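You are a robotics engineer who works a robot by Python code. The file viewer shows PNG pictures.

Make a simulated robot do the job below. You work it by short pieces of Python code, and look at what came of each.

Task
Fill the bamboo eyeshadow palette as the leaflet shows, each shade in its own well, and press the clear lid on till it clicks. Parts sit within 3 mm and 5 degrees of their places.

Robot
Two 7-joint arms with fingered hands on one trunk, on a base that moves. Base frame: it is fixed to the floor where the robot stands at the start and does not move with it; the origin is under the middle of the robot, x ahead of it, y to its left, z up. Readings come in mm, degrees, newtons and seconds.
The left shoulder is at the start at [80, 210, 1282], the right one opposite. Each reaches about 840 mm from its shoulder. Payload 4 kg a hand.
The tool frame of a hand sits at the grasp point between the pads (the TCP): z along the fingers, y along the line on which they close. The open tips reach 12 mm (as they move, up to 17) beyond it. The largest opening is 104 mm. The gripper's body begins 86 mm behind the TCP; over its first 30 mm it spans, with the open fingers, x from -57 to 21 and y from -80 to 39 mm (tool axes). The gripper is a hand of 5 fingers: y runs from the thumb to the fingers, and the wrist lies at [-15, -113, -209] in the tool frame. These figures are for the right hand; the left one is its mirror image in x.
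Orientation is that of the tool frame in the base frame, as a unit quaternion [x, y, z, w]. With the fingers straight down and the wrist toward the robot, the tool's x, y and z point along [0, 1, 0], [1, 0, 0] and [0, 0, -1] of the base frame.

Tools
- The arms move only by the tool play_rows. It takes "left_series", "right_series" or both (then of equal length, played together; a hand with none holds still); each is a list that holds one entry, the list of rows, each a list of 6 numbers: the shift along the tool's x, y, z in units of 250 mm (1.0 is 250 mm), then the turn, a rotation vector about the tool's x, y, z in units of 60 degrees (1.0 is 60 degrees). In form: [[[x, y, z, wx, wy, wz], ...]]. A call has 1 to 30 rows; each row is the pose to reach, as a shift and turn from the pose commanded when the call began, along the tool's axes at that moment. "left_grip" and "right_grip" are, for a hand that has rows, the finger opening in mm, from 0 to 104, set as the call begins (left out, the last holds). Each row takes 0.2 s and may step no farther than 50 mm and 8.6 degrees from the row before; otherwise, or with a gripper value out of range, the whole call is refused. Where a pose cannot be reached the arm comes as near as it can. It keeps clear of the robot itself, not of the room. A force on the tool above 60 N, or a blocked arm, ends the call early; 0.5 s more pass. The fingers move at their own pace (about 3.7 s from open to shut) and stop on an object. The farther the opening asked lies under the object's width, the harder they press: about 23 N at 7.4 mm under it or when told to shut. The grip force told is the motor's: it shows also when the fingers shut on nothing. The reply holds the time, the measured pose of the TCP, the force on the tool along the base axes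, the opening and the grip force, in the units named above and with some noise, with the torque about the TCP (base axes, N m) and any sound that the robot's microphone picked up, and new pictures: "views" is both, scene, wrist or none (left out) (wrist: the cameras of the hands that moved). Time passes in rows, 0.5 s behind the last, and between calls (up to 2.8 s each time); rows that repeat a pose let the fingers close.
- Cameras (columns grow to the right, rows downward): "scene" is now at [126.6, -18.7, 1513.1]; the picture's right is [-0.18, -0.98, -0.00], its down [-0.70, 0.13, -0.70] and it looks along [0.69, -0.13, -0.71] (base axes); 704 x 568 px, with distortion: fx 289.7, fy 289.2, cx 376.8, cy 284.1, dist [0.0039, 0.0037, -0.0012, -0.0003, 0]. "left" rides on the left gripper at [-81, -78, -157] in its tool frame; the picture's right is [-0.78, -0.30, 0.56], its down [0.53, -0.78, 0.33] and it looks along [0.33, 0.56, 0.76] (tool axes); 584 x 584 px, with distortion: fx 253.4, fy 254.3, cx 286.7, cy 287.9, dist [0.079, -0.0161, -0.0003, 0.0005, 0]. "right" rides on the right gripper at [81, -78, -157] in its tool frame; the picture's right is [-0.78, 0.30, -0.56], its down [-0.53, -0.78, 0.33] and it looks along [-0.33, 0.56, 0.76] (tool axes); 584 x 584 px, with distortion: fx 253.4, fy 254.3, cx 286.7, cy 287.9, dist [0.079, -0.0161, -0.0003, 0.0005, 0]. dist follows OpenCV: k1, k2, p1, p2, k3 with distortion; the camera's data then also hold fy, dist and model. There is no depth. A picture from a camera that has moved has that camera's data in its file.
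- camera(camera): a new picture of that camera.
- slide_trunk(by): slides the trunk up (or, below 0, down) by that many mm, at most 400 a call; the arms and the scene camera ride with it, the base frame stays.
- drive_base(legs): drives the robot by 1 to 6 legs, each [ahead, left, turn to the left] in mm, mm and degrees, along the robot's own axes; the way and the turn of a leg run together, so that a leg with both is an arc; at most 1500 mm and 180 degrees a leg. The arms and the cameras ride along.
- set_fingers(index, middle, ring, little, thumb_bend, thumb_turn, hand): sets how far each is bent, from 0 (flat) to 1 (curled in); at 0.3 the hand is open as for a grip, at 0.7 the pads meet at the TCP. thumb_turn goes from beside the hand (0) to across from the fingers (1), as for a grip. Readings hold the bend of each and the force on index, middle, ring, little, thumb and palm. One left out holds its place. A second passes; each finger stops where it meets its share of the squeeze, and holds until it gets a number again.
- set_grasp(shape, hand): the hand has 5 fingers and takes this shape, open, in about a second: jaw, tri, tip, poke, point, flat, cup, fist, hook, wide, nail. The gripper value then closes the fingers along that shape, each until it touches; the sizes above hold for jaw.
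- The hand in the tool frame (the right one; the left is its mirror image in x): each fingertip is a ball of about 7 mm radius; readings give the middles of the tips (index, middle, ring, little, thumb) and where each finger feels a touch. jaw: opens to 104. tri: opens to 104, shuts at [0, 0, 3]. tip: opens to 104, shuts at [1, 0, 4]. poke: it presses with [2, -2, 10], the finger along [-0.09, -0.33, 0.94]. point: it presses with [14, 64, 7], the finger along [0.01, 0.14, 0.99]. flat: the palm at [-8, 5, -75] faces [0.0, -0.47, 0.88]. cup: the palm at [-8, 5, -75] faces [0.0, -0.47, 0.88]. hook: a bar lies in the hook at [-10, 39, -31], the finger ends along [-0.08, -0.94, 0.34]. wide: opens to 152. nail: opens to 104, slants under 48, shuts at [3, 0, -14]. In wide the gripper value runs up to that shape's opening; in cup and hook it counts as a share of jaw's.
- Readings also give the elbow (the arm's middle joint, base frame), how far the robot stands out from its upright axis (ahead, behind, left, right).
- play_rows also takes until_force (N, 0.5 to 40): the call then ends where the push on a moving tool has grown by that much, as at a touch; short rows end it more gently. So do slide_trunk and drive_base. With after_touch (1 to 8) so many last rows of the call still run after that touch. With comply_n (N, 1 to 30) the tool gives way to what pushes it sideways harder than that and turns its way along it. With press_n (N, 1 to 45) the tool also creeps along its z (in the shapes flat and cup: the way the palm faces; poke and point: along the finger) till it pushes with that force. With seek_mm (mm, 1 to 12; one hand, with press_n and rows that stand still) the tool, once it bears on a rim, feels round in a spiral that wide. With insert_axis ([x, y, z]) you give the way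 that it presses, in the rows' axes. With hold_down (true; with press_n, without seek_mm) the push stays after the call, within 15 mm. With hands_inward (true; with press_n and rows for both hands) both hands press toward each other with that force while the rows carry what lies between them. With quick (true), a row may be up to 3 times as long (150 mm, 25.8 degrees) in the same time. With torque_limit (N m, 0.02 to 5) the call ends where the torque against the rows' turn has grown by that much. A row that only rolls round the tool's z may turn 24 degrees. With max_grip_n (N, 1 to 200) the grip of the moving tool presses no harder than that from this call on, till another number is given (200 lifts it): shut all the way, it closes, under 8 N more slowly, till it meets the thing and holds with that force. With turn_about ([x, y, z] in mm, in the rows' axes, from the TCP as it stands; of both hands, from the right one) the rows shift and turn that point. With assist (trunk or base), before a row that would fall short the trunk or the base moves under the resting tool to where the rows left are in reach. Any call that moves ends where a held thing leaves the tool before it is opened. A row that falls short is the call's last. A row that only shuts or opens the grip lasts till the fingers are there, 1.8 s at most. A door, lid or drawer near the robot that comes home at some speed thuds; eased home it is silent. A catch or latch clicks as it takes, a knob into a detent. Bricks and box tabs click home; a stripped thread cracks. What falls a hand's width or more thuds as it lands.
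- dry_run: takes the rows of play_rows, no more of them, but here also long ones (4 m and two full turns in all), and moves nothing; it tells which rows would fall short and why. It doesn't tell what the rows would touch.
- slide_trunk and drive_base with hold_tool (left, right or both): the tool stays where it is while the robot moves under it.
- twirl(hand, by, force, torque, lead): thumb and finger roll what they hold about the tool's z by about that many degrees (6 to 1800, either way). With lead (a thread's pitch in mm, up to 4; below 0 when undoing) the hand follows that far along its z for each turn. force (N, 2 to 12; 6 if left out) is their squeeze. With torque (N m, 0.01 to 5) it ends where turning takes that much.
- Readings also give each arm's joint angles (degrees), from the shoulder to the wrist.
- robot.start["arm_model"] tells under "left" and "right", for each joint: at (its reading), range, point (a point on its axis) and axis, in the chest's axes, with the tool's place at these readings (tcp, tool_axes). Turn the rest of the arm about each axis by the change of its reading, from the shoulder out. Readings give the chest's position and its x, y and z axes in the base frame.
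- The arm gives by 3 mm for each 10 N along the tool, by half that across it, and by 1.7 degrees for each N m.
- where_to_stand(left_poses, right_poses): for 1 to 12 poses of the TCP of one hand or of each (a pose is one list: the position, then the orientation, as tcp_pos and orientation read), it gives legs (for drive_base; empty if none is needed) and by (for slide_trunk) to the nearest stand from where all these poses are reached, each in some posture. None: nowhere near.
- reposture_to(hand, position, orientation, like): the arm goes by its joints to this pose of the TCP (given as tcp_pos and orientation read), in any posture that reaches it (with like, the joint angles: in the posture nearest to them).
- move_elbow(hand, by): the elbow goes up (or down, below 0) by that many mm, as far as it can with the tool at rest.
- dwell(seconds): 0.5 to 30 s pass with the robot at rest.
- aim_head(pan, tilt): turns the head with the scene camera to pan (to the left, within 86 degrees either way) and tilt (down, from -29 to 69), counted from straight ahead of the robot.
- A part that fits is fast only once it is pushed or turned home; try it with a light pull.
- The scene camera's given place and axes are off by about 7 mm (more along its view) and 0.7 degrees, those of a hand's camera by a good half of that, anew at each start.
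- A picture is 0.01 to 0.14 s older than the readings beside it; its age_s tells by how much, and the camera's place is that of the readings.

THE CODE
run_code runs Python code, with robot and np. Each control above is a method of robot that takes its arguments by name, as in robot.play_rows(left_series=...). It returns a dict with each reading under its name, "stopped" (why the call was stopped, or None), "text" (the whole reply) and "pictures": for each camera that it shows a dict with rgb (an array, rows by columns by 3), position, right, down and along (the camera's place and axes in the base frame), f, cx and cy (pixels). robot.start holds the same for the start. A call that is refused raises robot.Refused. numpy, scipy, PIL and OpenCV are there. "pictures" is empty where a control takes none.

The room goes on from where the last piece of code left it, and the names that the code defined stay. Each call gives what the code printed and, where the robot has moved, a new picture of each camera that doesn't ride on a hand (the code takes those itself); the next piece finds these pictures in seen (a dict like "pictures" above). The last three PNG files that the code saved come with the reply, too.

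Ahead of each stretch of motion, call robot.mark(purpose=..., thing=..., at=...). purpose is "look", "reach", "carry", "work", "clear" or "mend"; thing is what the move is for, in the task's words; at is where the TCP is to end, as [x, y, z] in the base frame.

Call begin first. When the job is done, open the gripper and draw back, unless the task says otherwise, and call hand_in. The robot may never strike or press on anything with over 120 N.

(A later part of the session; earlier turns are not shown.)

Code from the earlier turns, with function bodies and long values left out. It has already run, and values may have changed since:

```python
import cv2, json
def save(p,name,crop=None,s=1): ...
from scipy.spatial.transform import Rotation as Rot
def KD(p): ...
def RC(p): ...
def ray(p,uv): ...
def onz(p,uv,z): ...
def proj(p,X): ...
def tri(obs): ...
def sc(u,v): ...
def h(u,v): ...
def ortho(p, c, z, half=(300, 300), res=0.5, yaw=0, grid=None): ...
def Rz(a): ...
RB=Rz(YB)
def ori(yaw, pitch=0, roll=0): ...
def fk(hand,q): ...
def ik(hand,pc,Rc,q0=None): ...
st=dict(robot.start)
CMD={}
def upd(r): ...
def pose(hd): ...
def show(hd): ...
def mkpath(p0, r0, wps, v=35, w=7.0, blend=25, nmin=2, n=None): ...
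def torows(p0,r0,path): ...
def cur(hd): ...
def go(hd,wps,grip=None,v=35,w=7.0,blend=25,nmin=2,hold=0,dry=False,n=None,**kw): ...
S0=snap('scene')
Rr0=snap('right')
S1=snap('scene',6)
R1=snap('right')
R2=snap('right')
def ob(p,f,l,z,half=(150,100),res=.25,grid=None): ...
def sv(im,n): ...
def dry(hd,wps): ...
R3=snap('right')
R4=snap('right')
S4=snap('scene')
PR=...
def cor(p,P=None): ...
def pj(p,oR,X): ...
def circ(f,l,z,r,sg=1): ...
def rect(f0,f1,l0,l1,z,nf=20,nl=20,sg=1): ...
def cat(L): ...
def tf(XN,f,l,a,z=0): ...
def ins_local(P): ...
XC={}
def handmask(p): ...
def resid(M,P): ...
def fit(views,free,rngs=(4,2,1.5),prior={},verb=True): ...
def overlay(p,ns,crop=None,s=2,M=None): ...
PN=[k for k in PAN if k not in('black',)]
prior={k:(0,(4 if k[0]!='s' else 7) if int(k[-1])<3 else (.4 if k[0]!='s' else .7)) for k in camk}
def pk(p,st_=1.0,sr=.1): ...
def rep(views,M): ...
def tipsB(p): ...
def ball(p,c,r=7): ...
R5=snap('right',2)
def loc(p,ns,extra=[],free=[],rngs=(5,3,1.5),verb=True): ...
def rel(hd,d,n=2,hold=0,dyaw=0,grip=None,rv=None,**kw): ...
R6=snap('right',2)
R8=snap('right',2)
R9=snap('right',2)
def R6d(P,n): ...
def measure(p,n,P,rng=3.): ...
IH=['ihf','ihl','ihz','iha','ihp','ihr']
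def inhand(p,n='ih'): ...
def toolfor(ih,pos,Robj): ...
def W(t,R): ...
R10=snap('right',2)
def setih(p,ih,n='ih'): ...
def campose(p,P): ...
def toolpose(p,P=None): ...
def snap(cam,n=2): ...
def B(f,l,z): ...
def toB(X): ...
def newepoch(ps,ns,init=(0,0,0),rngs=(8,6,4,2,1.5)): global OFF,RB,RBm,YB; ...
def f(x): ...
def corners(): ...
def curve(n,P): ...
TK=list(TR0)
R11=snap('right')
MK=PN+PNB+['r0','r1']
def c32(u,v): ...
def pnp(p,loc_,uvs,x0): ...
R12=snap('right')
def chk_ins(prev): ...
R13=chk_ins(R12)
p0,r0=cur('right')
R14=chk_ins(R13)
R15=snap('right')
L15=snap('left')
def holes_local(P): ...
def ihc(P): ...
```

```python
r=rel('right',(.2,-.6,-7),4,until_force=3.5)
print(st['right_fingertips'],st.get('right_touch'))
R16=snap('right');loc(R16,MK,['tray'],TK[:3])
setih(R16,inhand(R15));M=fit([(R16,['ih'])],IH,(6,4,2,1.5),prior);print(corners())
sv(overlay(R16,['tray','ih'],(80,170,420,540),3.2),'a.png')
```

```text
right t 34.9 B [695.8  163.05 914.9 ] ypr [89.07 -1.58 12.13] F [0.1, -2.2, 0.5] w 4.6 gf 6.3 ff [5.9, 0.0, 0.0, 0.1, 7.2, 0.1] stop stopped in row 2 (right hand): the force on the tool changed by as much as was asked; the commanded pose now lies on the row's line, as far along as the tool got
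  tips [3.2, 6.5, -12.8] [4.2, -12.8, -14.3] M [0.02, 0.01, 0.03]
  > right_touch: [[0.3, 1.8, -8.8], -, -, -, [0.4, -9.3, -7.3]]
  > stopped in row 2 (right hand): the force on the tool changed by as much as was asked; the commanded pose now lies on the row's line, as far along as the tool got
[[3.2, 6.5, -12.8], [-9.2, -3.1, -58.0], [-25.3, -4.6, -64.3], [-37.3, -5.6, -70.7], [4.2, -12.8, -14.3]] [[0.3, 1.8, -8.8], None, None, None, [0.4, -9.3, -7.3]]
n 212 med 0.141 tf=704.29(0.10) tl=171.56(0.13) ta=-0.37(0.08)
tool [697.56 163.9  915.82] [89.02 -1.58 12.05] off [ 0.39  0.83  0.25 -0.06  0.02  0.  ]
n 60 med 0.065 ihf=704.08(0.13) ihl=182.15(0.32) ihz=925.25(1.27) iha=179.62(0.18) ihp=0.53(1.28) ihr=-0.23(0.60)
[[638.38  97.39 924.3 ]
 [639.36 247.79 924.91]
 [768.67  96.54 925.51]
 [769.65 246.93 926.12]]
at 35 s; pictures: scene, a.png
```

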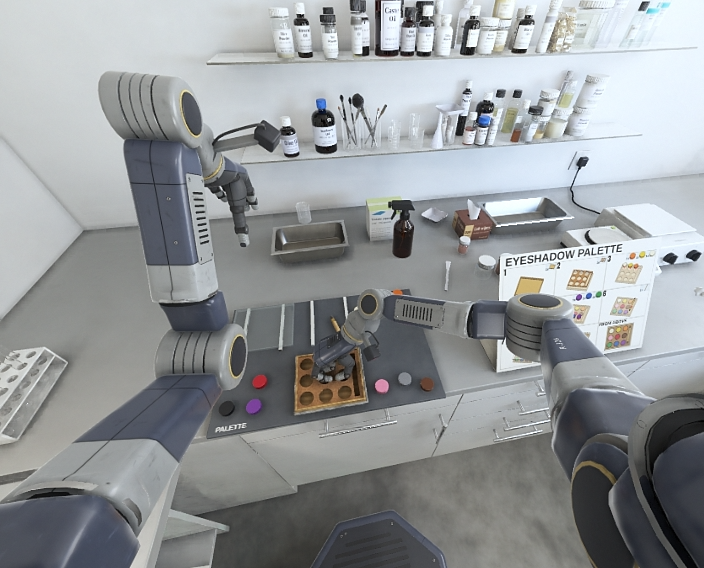

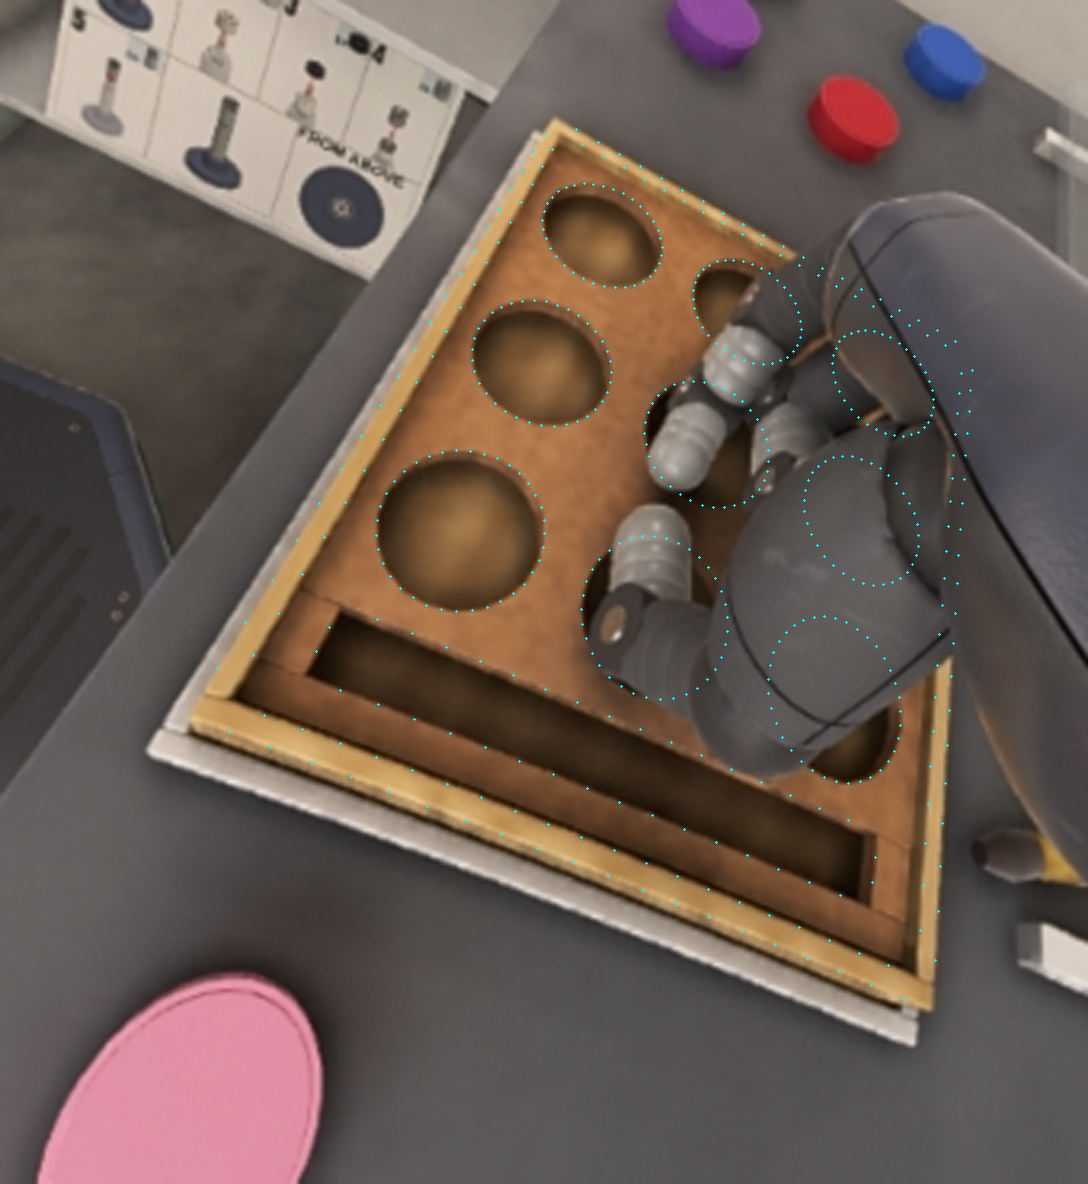

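```python
p0,r0=cur('right')
r=go('right',[(p0+RB.apply([.5,-1.3,-.3]),r0),(p0+RB.apply([.5,-1.5,-6]),r0)],v=2,blend=.1,until_force=3)
print(st['right_fingertips'],st.get('right_touch'))
R17=snap('right');loc(R17,MK,['tray'],TK[:3])
setih(R17,inhand(R16));M=fit([(R17,['ih'])],IH,(6,4,2,1.5),prior);print(corners())
sv(overlay(R17,['tray','ih'],(80,170,420,540),3.2),'a.png')
```

```text
right t 36.5 B [697.21 163.29 910.4 ] ypr [89.04 -1.67 12.28] F [-0.8, 0.4, 0.4] w 4.7 gf 6.8 ff [6.6, 0.1, 0.1, 0.1, 6.6, 0.0] stop None
  > right joints allow a turn about the tool's z of: [20.0, -60.0]
[[3.9, 8.0, -12.8], [-9.2, -3.1, -58.0], [-25.3, -4.6, -64.3], [-37.3, -5.6, -70.7], [3.3, -14.2, -14.1]] [[0.3, 1.7, -7.9], None, None, None, [0.0, -8.3, -6.2]]
n 212 med 0.139 tf=704.36(0.10) tl=171.61(0.13) ta=-0.39(0.07)
tool [697.45 162.69 911.36] [89.   -1.52 12.17] off [ 0.24  0.74  0.27 -0.03  0.03 -0.  ]
n 54 med 0.081 ihf=704.02(0.14) ihl=181.15(0.31) ihz=921.18(1.26) iha=179.60(0.18) ihp=0.59(1.34) ihr=0.23(0.59)
[[638.27  96.42 920.86]
 [639.33 246.81 920.24]
 [768.56  95.5  922.2 ]
 [769.62 245.9  921.58]]
at 36 s; pictures: scene, a.png
```

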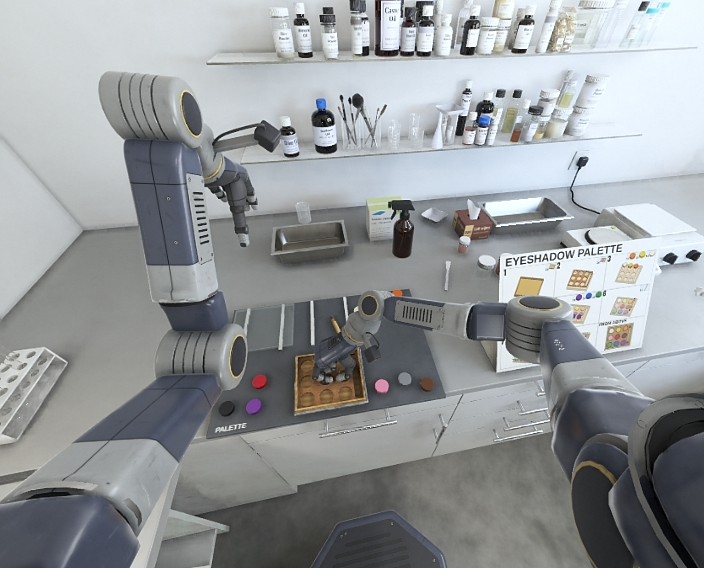

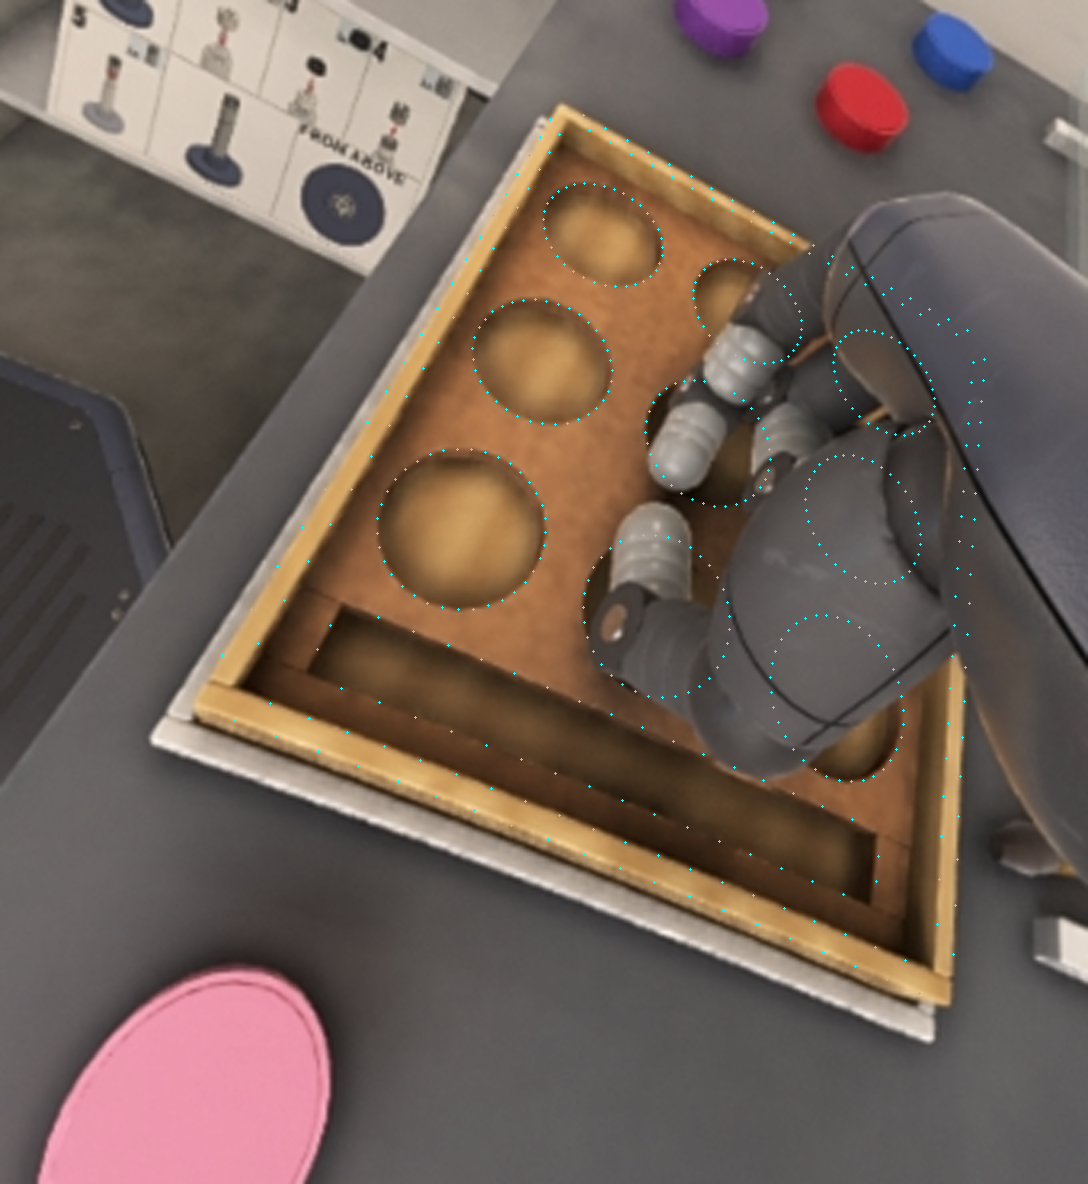

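```python
robot.mark(purpose='clear',thing='palette insert',at=B(720,150,975).tolist())
r=rel('right',(0,0,0),1,grip=17)
p0,r0=cur('right')
r=go('right',[(p0+RB.apply([0,0,25]),r0),(B(720,150,975),ori(65))],v=18,blend=8)
R18=snap('right');loc(R18,MK,['tray'],TK[:3]);L18=snap('left');loc(L18,MK,verb=False)
PR.update(ihz=921.,ihp=0.,ihr=0.)
M=fit([(R18,['ih'])],IH,(3,2,1.5),prior);print(corners())
sv(overlay(R18,['tray','ih'],(80,170,420,540),3.2),'a.png');sv(overlay(L18,['tray','ih'],(400,330,584,560),5),'b.png')
```

```text
right t 37.1 B [691.7 168.  909.9] ypr [88.61 -1.44 12.  ] F [0.9, -12.1, 7.0] w 8.8 gf 0.1 ff [0.0, 0.0, 0.0, 0.0, 17.1, 0.1] stop None
  tips [4.1, 8.3, -12.9] [2.5, -17.0, -14.5] M [0.0, 0.09, 0.08]
  > right_touch: [-, -, -, -, [1.6, -12.6, -6.8]]
right t 39.0 B [719.96 150.   974.7 ] ypr [65.09 -0.35 -0.23] F [0.6, 0.0, 0.5] w 17.3 gf 0.1 ff [0.0, 0.1, 0.0, 0.1, 0.1, 0.1] stop None
  > right joints allow a turn about the tool's z of: [0.0, 0.0]
n 325 med 0.131 tf=704.97(0.11) tl=171.03(0.14) ta=-0.14(0.09)
tool [721.88 148.58 976.47] [65.42 -0.25 -0.28] off [ 2.74 -2.4   0.94  0.04 -0.05 -0.13]
n 118 med 0.073 ihf=704.79(0.17) ihl=181.14(0.17) ihz=920.42(0.49) iha=179.81(0.11) ihp=-0.05(0.35) ihr=0.08(0.46)
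[[639.37  96.16 920.59]
 [639.86 246.56 920.39]
 [769.67  95.74 920.48]
 [770.16 246.14 920.28]]
at 39 s; pictures: scene, a.png, b.png
```

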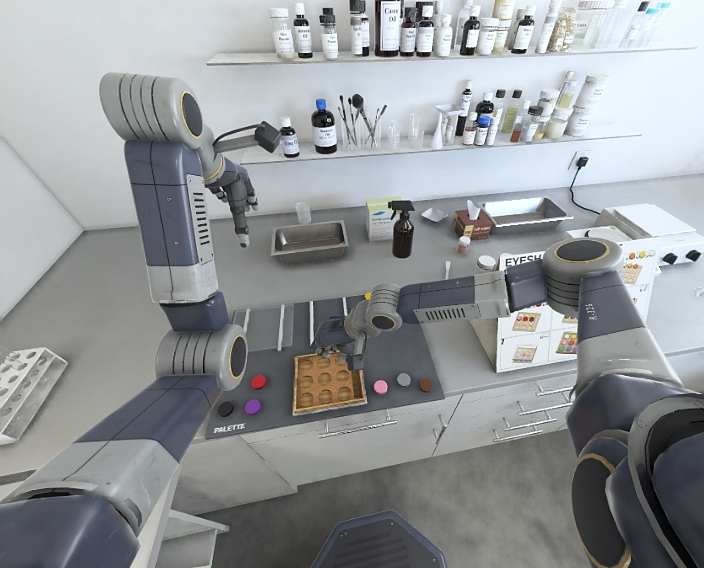

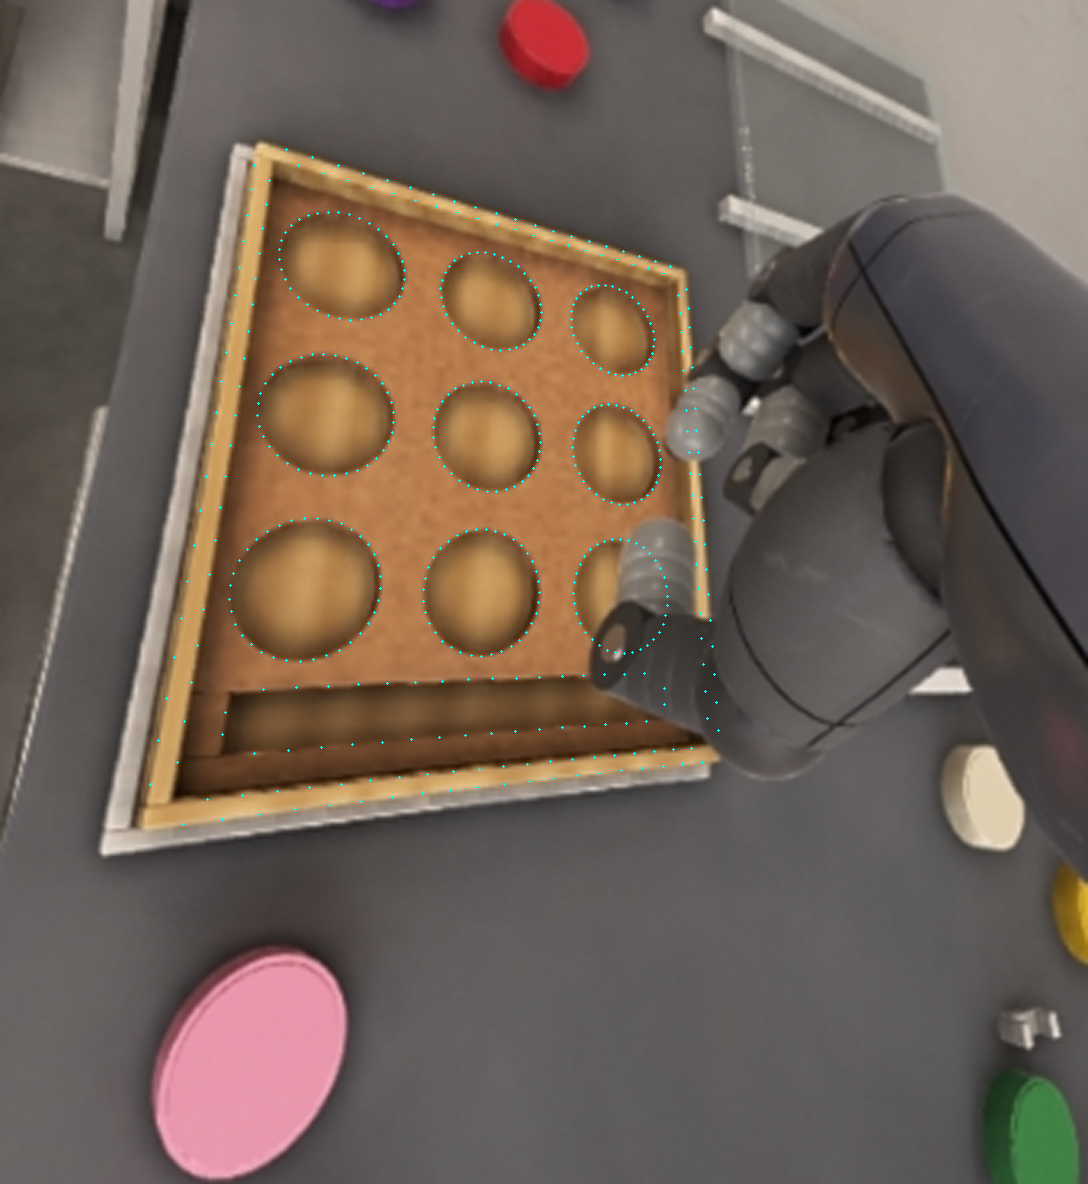

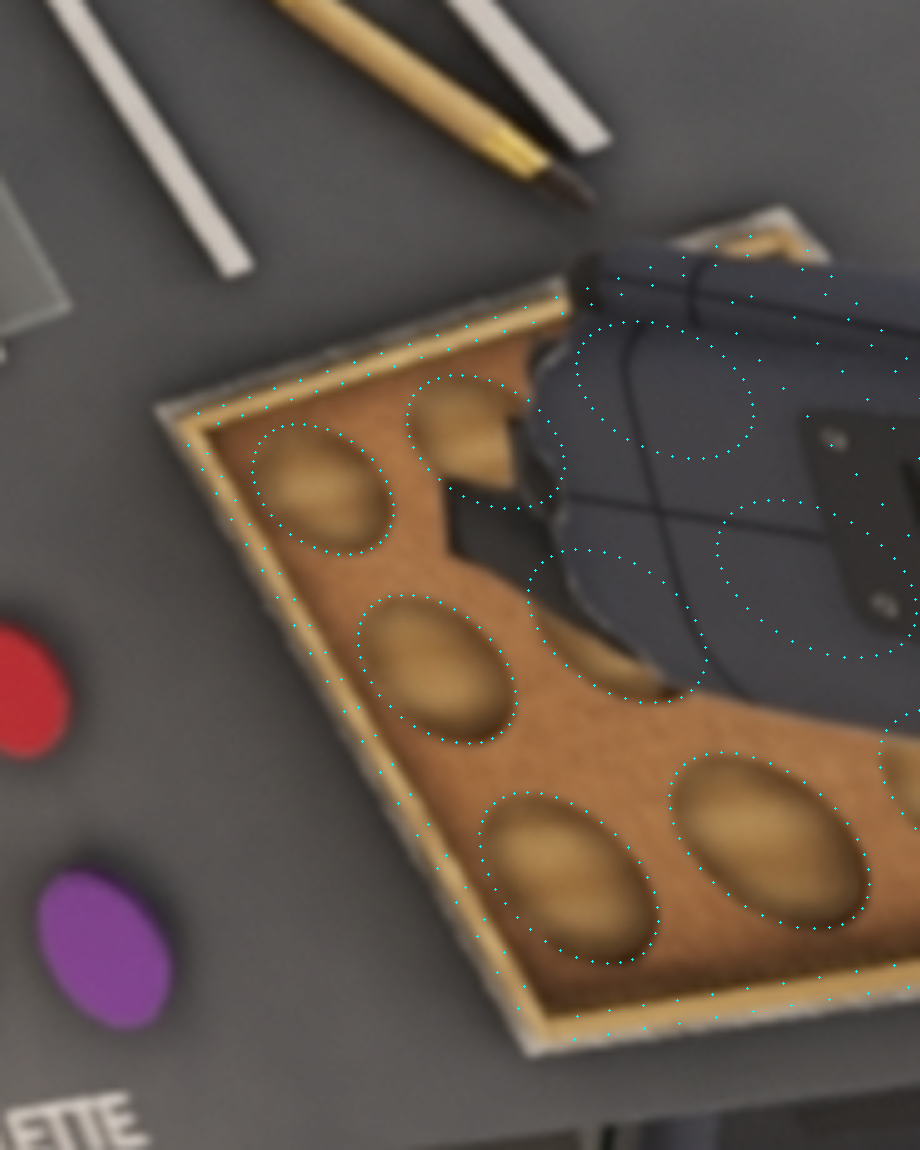

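```python
for p in (R9,R10,R11,R12,R13,R14,R15,R16,R17,R18): print(p['st']['right_joint angles'],toB(p['st']['right_elbow']))
S18=snap('scene')
newepoch([R18,L18,S18],MK,rngs=(5,3,1.5))
print(r['text'])
dry('right',[(B(900,71,960),ori(-10)),(B(900,71,925),ori(-10))])
```

```text
[11.2, 51.5, -68.7, 64.8, 19.2, -115.5, 130.2] [ 557.23 -141.4  1148.5 ]
[24.9, 67.6, -102.1, 71.3, 105.6, -45.0, -53.7] [ 581.56 -213.83 1232.  ]
[18.8, 64.4, -96.4, 56.5, 113.2, -56.6, -61.2] [ 585.52 -184.32 1214.  ]
[20.7, 64.5, -100.4, 65.1, 110.5, -50.6, -53.1] [ 582.02 -194.52 1214.3 ]
[19.8, 64.1, -99.6, 63.7, 111.0, -52.1, -55.2] [ 583.18 -188.47 1213.8 ]
[19.6, 63.3, -99.6, 62.9, 110.7, -52.0, -56.0] [ 581.44 -184.32 1212.  ]
[19.5, 63.1, -99.4, 62.8, 110.4, -51.9, -55.9] [ 581.86 -185.12 1208.9 ]
[19.5, 62.9, -99.2, 62.8, 110.1, -52.0, -55.8] [ 581.45 -186.25 1210.9 ]
[19.5, 62.3, -99.1, 62.2, 109.9, -52.1, -56.5] [ 576.44 -188.   1206.6 ]
[25.6, 80.3, -113.1, 88.6, 76.1, -29.7, 5.3] [ 593.77 -222.99 1299.4 ]
n 732 med 0.105 gf=-1.38(0.54) gl=2.47(0.54) ga=-0.20(0.04)
35 right 0.1 [ 1.14 -0.01  0.71  0.    0.03 -0.01]
36 left 0.14 [-0.45 -0.41  0.14 -0.02  0.01  0.01]
37 scene 0.08 [-0.69  0.42 -0.18 -0.04 -0.02  0.  ]
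[-4.67 24.1   0.  ] -21.699033642970555
time: 39.0
left_tcp_pos: [883.4, -39.6, 1283.3]
left_orientation: [0.822, 0.569, 0.0, -0.002]
left_contact_force: [-0.6, 0.1, -0.4]
left_moment: [-0.01, -0.01, -0.01]
left_width: 103.5
left_finger_force: 0.1
left_shape: jaw
left_bend: [0.3, 0.3, 0.3, 0.3, 0.3, 0.97]
left_finger forces: [0.0, 0.0, 0.1, 0.0, 0.1, 0.1]
left_fingertips: [[-6.0, 58.5, 3.6], [10.6, 59.0, 4.7], [27.8, 59.4, 0.1], [42.9, 57.4, -19.1], [-0.1, -59.5, 1.4]]
left_joint angles: [-5.7, 70.6, -3.9, 80.1, -1.4, -114.0, 7.2]
left_elbow: [671.5, 92.8, 1224.8]
right_tcp_pos: [720.2, -105.5, 974.7]
right_orientation: [0.394, 0.919, 0.002, 0.003]
right_contact_force: [0.6, 0.0, 0.5]
right_moment: [-0.02, -0.02, 0.0]
right_width: 17.3
right_finger_force: 0.1
right_shape: nail
right_bend: [0.73, 0.93, 0.95, 0.96, 0.5, 1.0]
right_finger forces: [0.0, 0.1, 0.0, 0.1, 0.1, 0.1]
right_fingertips: [[3.3, 15.1, -13.5], [-9.0, -4.5, -46.8], [-24.8, -6.9, -55.8], [-37.1, -7.5, -61.5], [1.8, -16.8, -15.0]]
right_joint angles: [25.6, 80.3, -113.1, 88.6, 76.1, -29.7, 5.3]
right_elbow: [466.1, -406.3, 1299.4]
right joints allow a turn about the tool's z of: [0.0, 0.0]
trunk travel left (down, up): [-717.0, 123.0]
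robot x, y, heading: [271.8, 46.4, -20.6]
stands out: [675.0, 270.0, 280.0, 426.0]
chest position: [278.3, 43.3, 1342.5]
chest axes: [[0.9357, -0.3529, -0.0033], [0.3529, 0.9357, 0.0003], [0.003, -0.0014, 1.0]]
head pan, tilt: [-10.6, 45.1]
every row is in reach
right fingertips at the last pose, as now bent (base frame): [[873.0, -248.0, 940.0], [850.0, -248.0, 973.0], [839.0, -260.0, 982.0], [832.0, -270.0, 988.0], [845.0, -232.0, 941.0]]
at 39 s; pictures: scene
```

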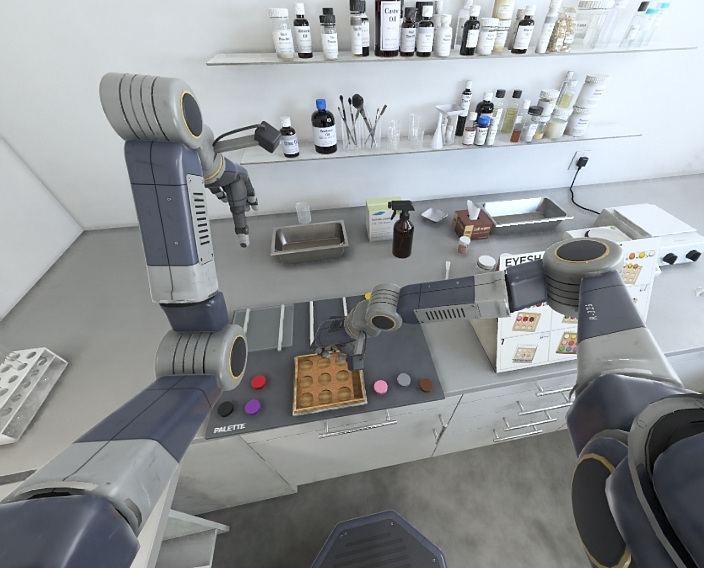

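```python
def swiv(hd,q):
    P=fk(hd,q)[2];s,e,w=P[1],P[3],P[5];u=(w-s)/np.linalg.norm(w-s)
    d=np.array([0,0,-1.]);d-=u*(d@u);d/=np.linalg.norm(d);v=e-s
    return round(np.degrees(np.arctan2(v@np.cross(d,u),v@d)),1)
for p in (Rr0,R1,R3,R4,R5,R6,R8,R9,R10,R11,R12,R13,R14,R15,R16,R17,R18): print(p['id'],swiv('right',p['st']['right_joint angles']),end='; ')
X,e=tri([(cor(S1),(490+268/6,180+141/6)),(cor(S4),(499,253)),(cor(R3),h(1030,411))]);print('leaflet top-left',toB(X),e)
X,e=tri([(cor(S0),(490+105/6,180+830/6)),(cor(R2),h(641,965))]);print('leaflet bottom-left',toB(X),e)
X,e=tri([(cor(S0),(467,161)),(cor(R2),h(786,375)),(cor(S4),(402,203))]);print('spray top',toB(X),e)
```

```text
2 17.0; 4 59.6; 8 56.0; 14 54.3; 16 53.3; 17 53.4; 19 53.2; 20 51.9; 22 86.0; 25 82.7; 28 84.0; 29 83.5; 30 83.2; 31 82.9; 33 82.6; 34 82.3; 35 100.1; leaflet top-left [ 803.45 -256.78 1166.67] [array([-0.2, -1.6]), array([1.1, 1.9]), array([-1.2, -1.2])]
leaflet bottom-left [ 652.25 -257.04  905.46] [array([ 0., -0.]), array([-0.,  0.])]
spray top [1171.46 -126.51 1103.38] [array([-0.2,  0.8]), array([ 1. , -0.6]), array([-0.1, -0.2])]
at 39 s; pictures: none, as the robot has not moved
```

```python
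robot.mark(purpose='reach',thing='cream shade',at=B(902,67,926).tolist())
r=upd(robot.set_grasp(shape='tip',hand='right'));print(r['right_fingertips'],r['right_bend'],r['right_width'])
r=go('right',[(B(890,72,975),ori(-5)),(B(902,67,945),ori(-10))],grip=46,v=30,blend=15)
print(st['right_fingertips'],st['right_joint angles'],swiv('right',st['right_joint angles']))
R19=snap('right');loc(R19,[n for n in MK if not n.startswith('cream')],['cream','cream_b'],['creamf','creaml']);T=tipsB(R19);print(T[[0,4]])
sv(overlay(R19,PN+['r0','r1','tray',ball(R19,T[0]),ball(R19,T[4])]),'a.png')
S19=snap('scene');save(S19,'b.png',(280,240,460,400),6)
```

```text
[[0.3, 57.1, 3.3], [-9.0, -4.5, -46.8], [-24.8, -6.9, -55.8], [-37.1, -7.5, -61.5], [0.7, -58.7, 1.6]] [0.32, 0.93, 0.95, 0.96, 0.34, 0.97] 91.9
right t 43.2 B [901.9   67.55 943.8 ] ypr [-9.99 -0.22  0.4 ] F [0.1, -0.4, 0.2] w 46.3 gf 0.0 ff [0.1, 0.0, 0.0, 0.0, 0.0, 0.0] stop None
  > right joints allow a turn about the tool's z of: [50.0, -40.0]
[[-0.5, 29.7, 3.8], [-8.7, -3.5, -48.6], [-24.0, -7.0, -54.7], [-36.6, -7.4, -61.8], [0.2, -30.3, 2.9]] [11.6, 70.9, -99.8, 56.3, 40.5, -56.6, 76.6] 89.3
n 54 med 0.055 creamf=902.88(0.45) creaml=71.00(0.34)
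tool [901.83  67.67 946.57] [-9.8  -0.04  0.19] off [-0.18  0.09  0.59  0.01 -0.01 -0.01]
[[931.02  62.14 942.79]
 [872.01  73.03 943.65]]
at 43 s; pictures: scene, a.png, b.png
```

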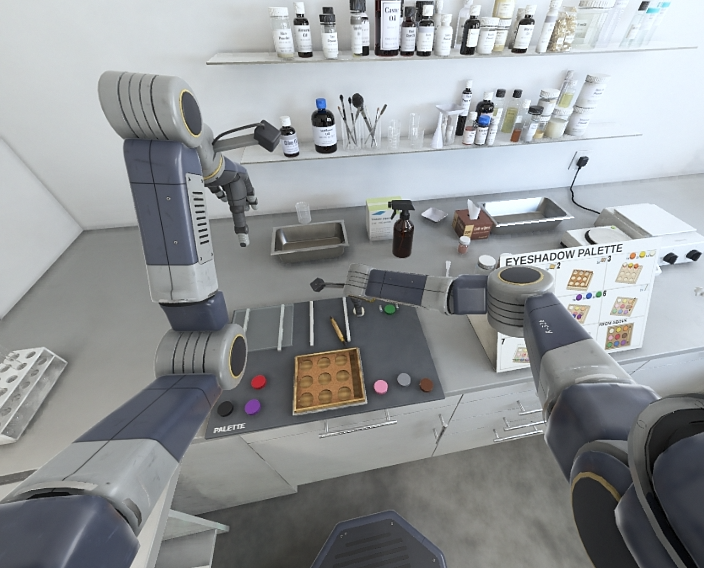

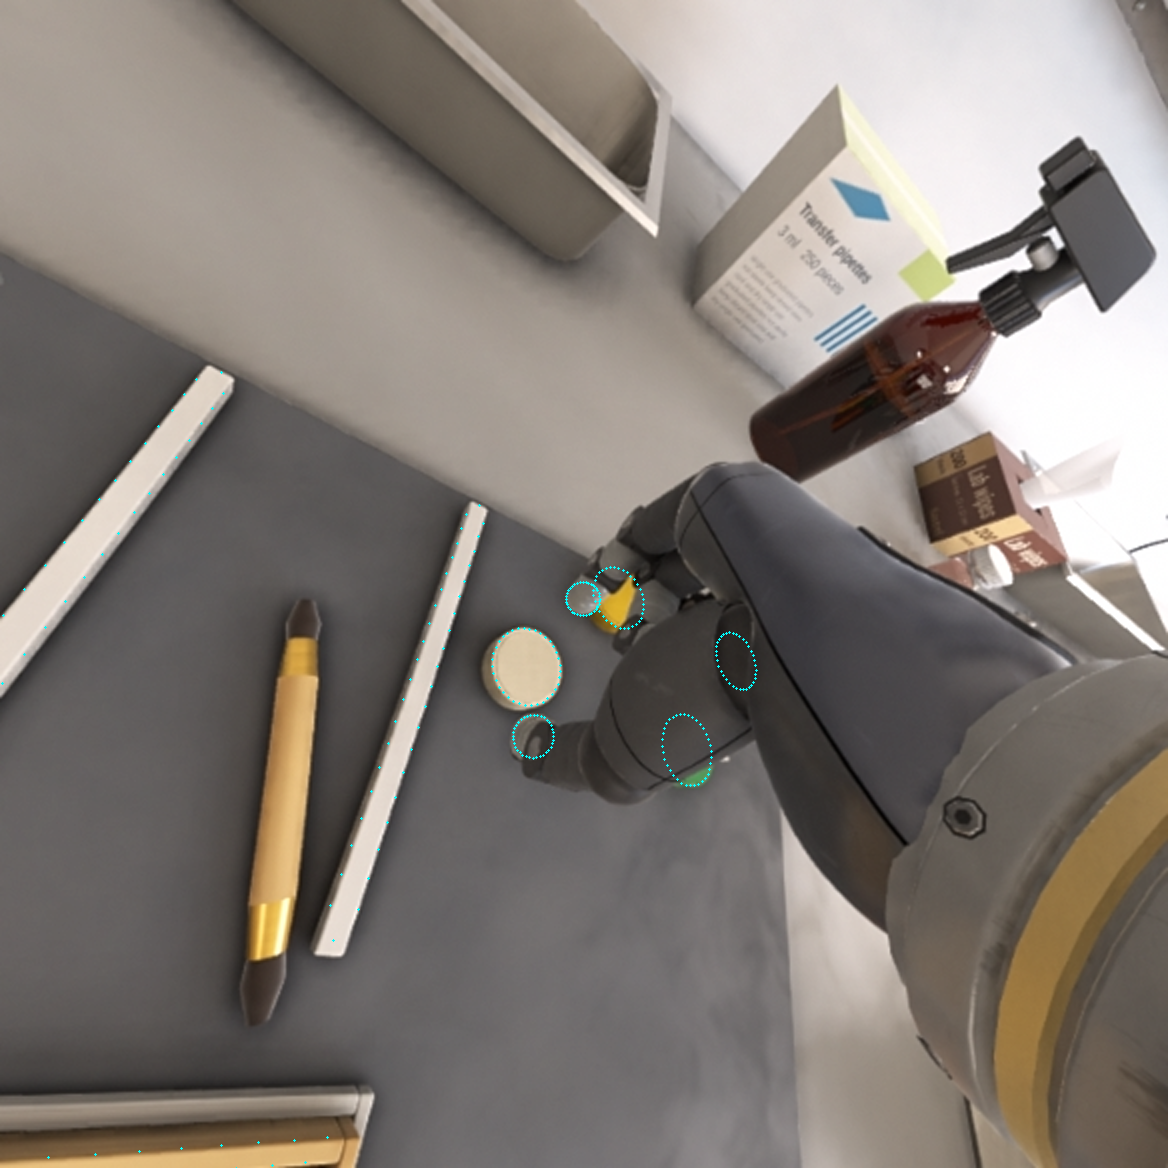

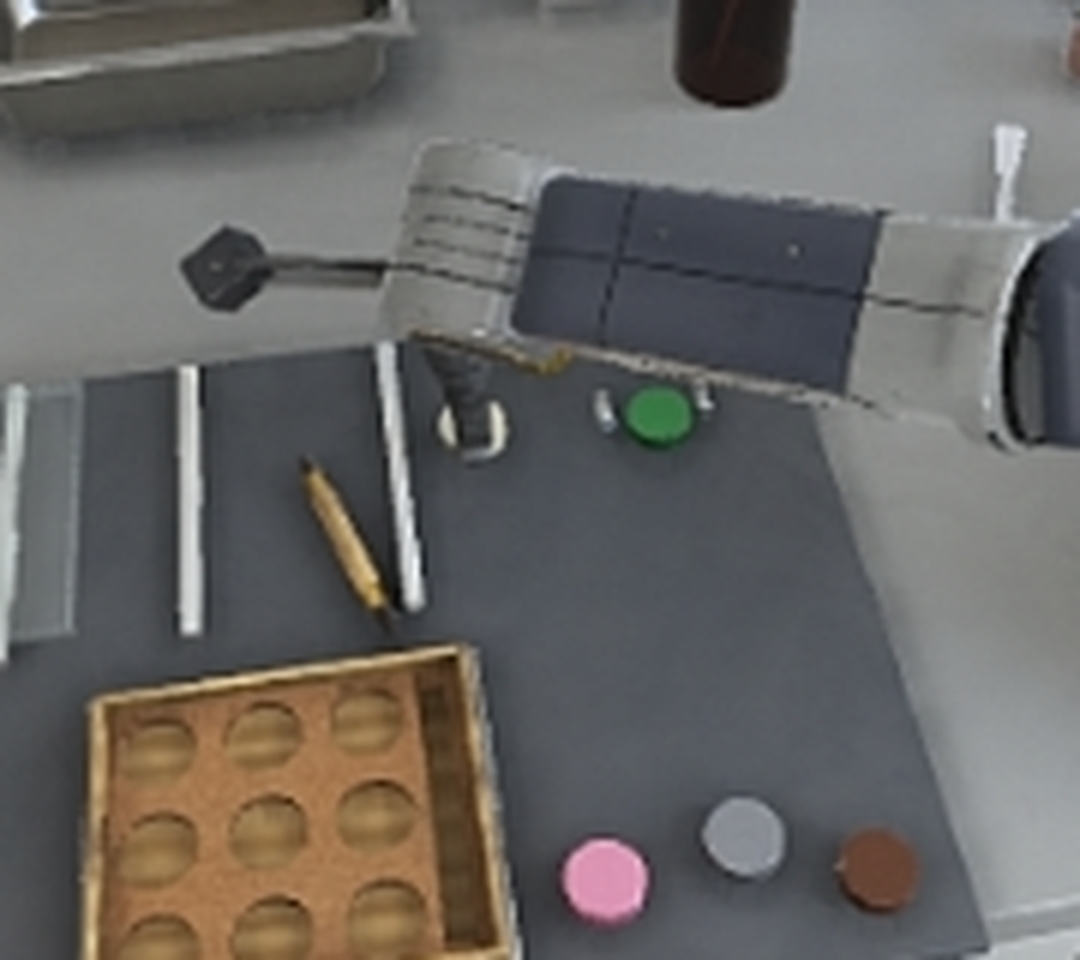

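```python
r=rel('right',(.4,-.6,-22.6),4,grip=42,until_force=3)
R20=snap('right');loc(R20,[n for n in MK if not n.startswith('cream')],['cream','cream_b'],['creamf','creaml']);T=tipsB(R20);print(T[[0,4]])
sv(overlay(R20,['cream',ball(R20,T[0]),ball(R20,T[4])],(220,260,350,410),7),'a.png')
```

```text
right t 45.1 B [889.24  88.55 922.6 ] ypr [-9.89 -0.21  0.14] F [0.7, -0.6, 0.4] w 42.4 gf 0.1 ff [0.1, 0.0, 0.0, 0.0, 0.0, 0.1] stop None
  tips [0.4, 28.1, 3.5] [-0.1, -29.2, 2.9] M [0.02, 0.0, 0.0]
n 35 med 0.093 creamf=902.88(10.00) creaml=71.00(10.00)
tool [890.03  88.17 924.55] [-9.8  -0.22  0.21] off [-0.55 -0.12  0.45  0.01 -0.01 -0.02]
[[917.8   83.79 921.16]
 [861.25  93.05 921.54]]
at 45 s; pictures: scene, a.png
```

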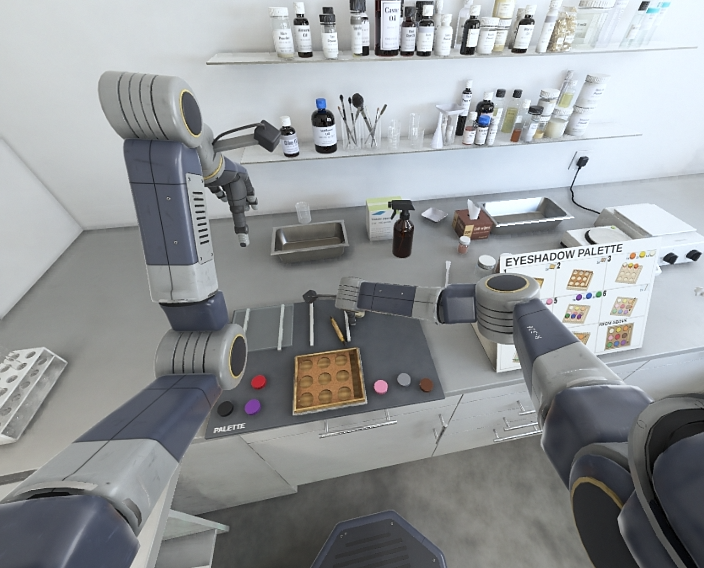

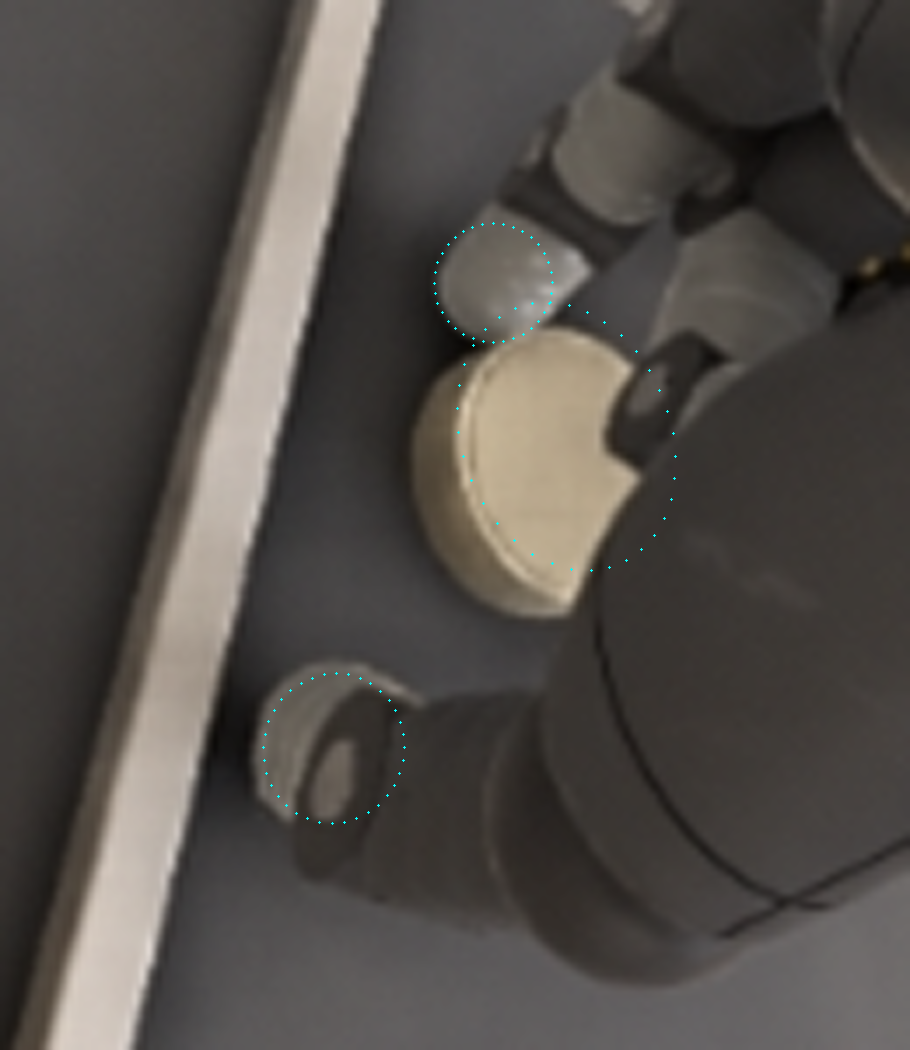

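```python
def rel(hd,d,n=2,hold=0,dyaw=0,grip=None,rv=None,**kw):
    p0,r0=cur(hd);d=RB.apply(np.array(d,float))
    rv=np.radians(RB.apply(rv if rv is not None else [0,0,dyaw]))
    path=[(p0+d*(i+1)/n,Rot.from_rotvec(rv*(i+1)/n)*r0) for i in range(n)];path+=[path[-1]]*hold
    a={hd+'_series':[torows(p0,r0,path)]}
    if grip is not None:a[hd+'_grip']=grip
    r=upd(robot.play_rows(**a,**kw))
    if r['stopped'] or 'press_n' in kw or 'comply_n' in kw: CMD.pop(hd,None)
    else: CMD[hd]=path[-1]
    show(hd);ft=st[hd+'_fingertips'];print('  tips',ft[0],ft[4],'M',st[hd+'_moment'])
    for ln in r['text'].split('\n'):
        if not ln.startswith(('left_','right_','time','trunk travel','robot x','stands out','chest','head pan')) and 'joints allow' not in ln or (ln.startswith(hd) and ('mean' in ln or 'touch' in ln)): print('  >',ln)
    return r
# tighter hand mask for the tip shape
HPT=np.array([(562,590),(600,540),(690,455),(790,455),(1168,640),(1168,1168),(980,1168),(880,940),(750,770),(640,815),(520,785),(505,730),(525,708),(590,712),(612,665),(606,628),(575,622)])/2
def tipmask(p):
    m=np.zeros(p['rgb'].shape[:2],np.uint8);q=HPT.copy()
    if p['cam']=='left': q[:,0]=571-q[:,0];q[:,1]+=5
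    cv2.fillPoly(m,[q.round().astype(np.int32)],1);T=tipsB(p)
    for c,r_ in((T[0],8.5),(T[4],9.5)): cv2.fillPoly(m,[pj(p,campose(p,PR),ball(p,c,r_)).round().astype(np.int32)],1)
    p['mask']=m
tipmask(R20);PR.update(creamf=898.5,creaml=69.)
M=fit([(R20,['cream','cream_b'])],['creamf','creaml'],(4,2,1.5),prior)
sv(overlay(R20,['cream','cream_b'],(220,260,350,410),7),'a.png')
```

```text
n 16 med 0.051 creamf=899.56(0.39) creaml=70.07(0.39)
at 45 s; pictures: a.png
```

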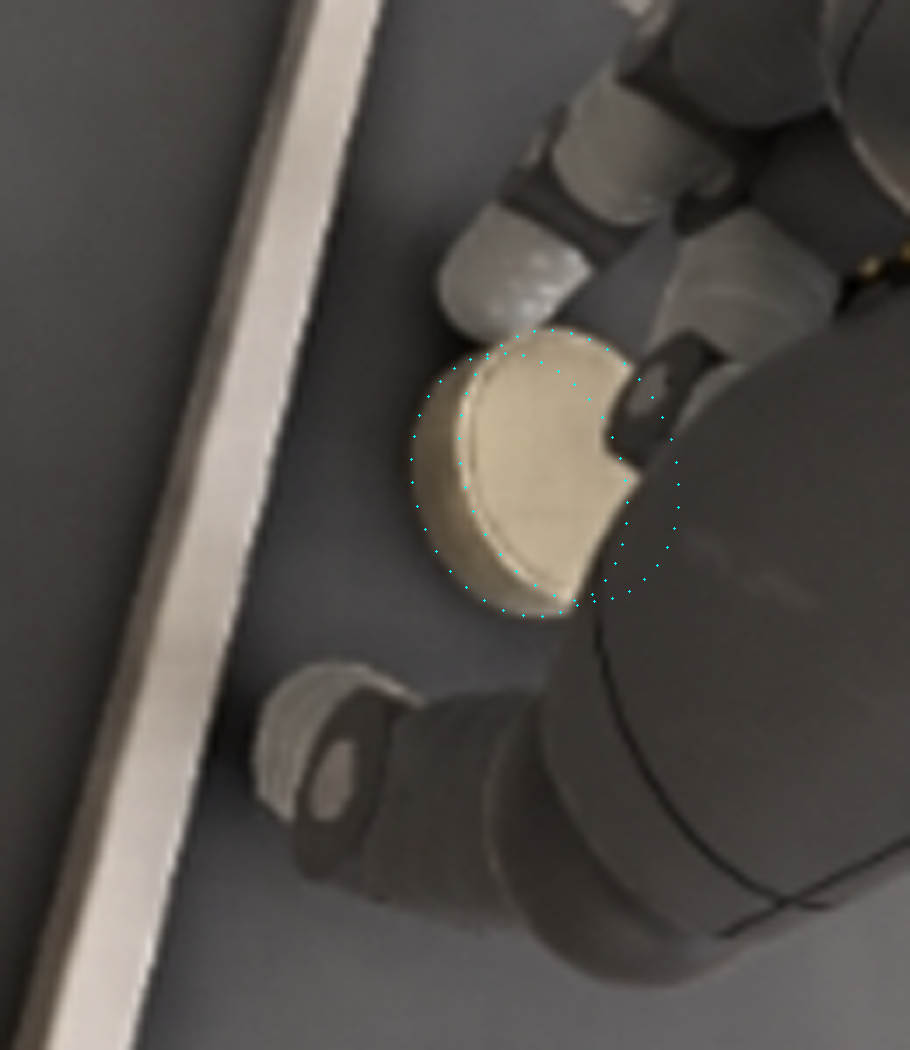

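```python
robot.mark(purpose='mend',thing='cream shade',at=B(899,65.7,924).tolist())
p0,r0=cur('right')
r=go('right',[(p0+RB.apply([7.5,-7,0]),r0),(p0+RB.apply([9,-22.5,-.4]),r0)],v=10,blend=3)
def others(c): return [n for n in MK if not n.startswith(c)]
def look_pan(hd,c,ns=None,show_=True):
    p=snap(hd);pk(p);tipmask(p);loc(p,ns or others(c)+['tray'],[c,c+'_b'],[c+'f',c+'l']);T=tipsB(p);t,R=toolpose(p)
    print('tips',T[0],T[4],'pan in tool',R.T@(np.array([PR[c+'f'],PR[c+'l'],PR['zp']])-t))
    if show_:sv(overlay(p,[c,c+'_b',ball(p,T[0]),ball(p,T[4],8)],(220,260,350,410),6),'a.png')
    return p
R21=look_pan('right','cream')
```

```text
right t 46.4 B [898.54  65.99 922.7 ] ypr [-9.89 -0.17  0.3 ] F [0.0, 0.7, 0.5] w 42.4 gf 0.0 ff [0.1, 0.0, 0.1, 0.0, 0.0, 0.0] stop None
  > right joints allow a turn about the tool's z of: [50.0, -40.0]
n 67 med 0.13 creamf=899.17(0.43) creaml=69.76(0.22)
tool [898.98  65.27 924.32] [-9.83 -0.14  0.26] off [-0.16  0.56  1.59  0.02 -0.02 -0.01]
tips [926.75  60.88 920.89] [870.2   70.17 921.35] pan in tool [ 4.45 -0.59  1.67]
at 46 s; pictures: scene, a.png
```

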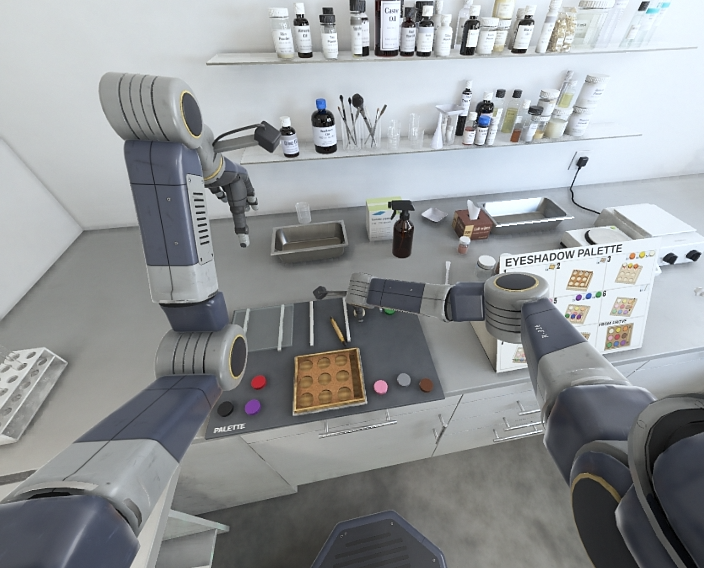

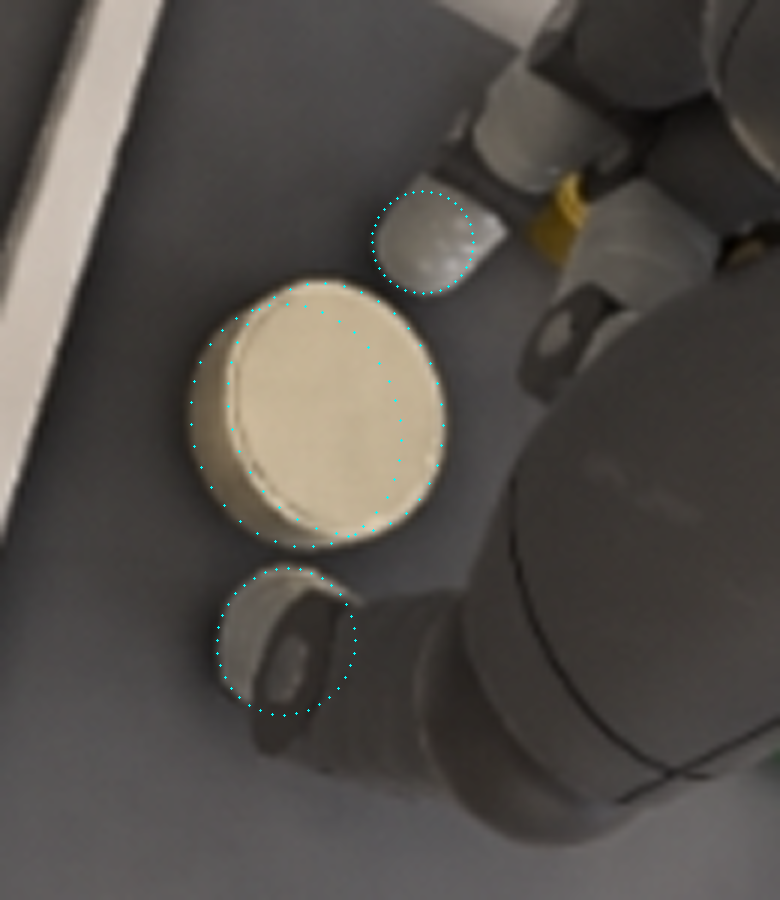

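```python
robot.mark(purpose='reach',thing='cream shade',at=B(899,65.7,924).tolist())
r=rel('right',(0,0,0),1,grip=20,max_grip_n=5)
R22=look_pan('right','cream')
```

```text
right t 47.7 B [898.45  65.42 922.6 ] ypr [-9.89 -0.17  0.3 ] F [0.1, 0.3, -0.1] w 27.2 gf 4.4 ff [4.1, 0.0, 0.1, 0.0, 3.9, 0.1] stop None
  tips [-0.8, 19.3, 3.7] [-0.6, -22.2, 2.7] M [0.01, 0.02, 0.01]
  > right_mean force: [-0.01, 0.13, 0.18]
  > right_touch: [[1.4, 14.7, 3.2], -, -, -, [1.0, -15.5, 2.7]]
n 58 med 0.133 creamf=899.23(0.46) creaml=69.93(0.23)
tool [898.56  65.82 924.47] [-9.85 -0.14  0.3 ] off [-0.01  0.17  1.51  0.03 -0.02 -0.02]
tips [917.45  61.75 920.81] [876.6   69.04 921.71] pan in tool [ 4.16 -0.05  1.83]
at 48 s; pictures: scene, a.png
```

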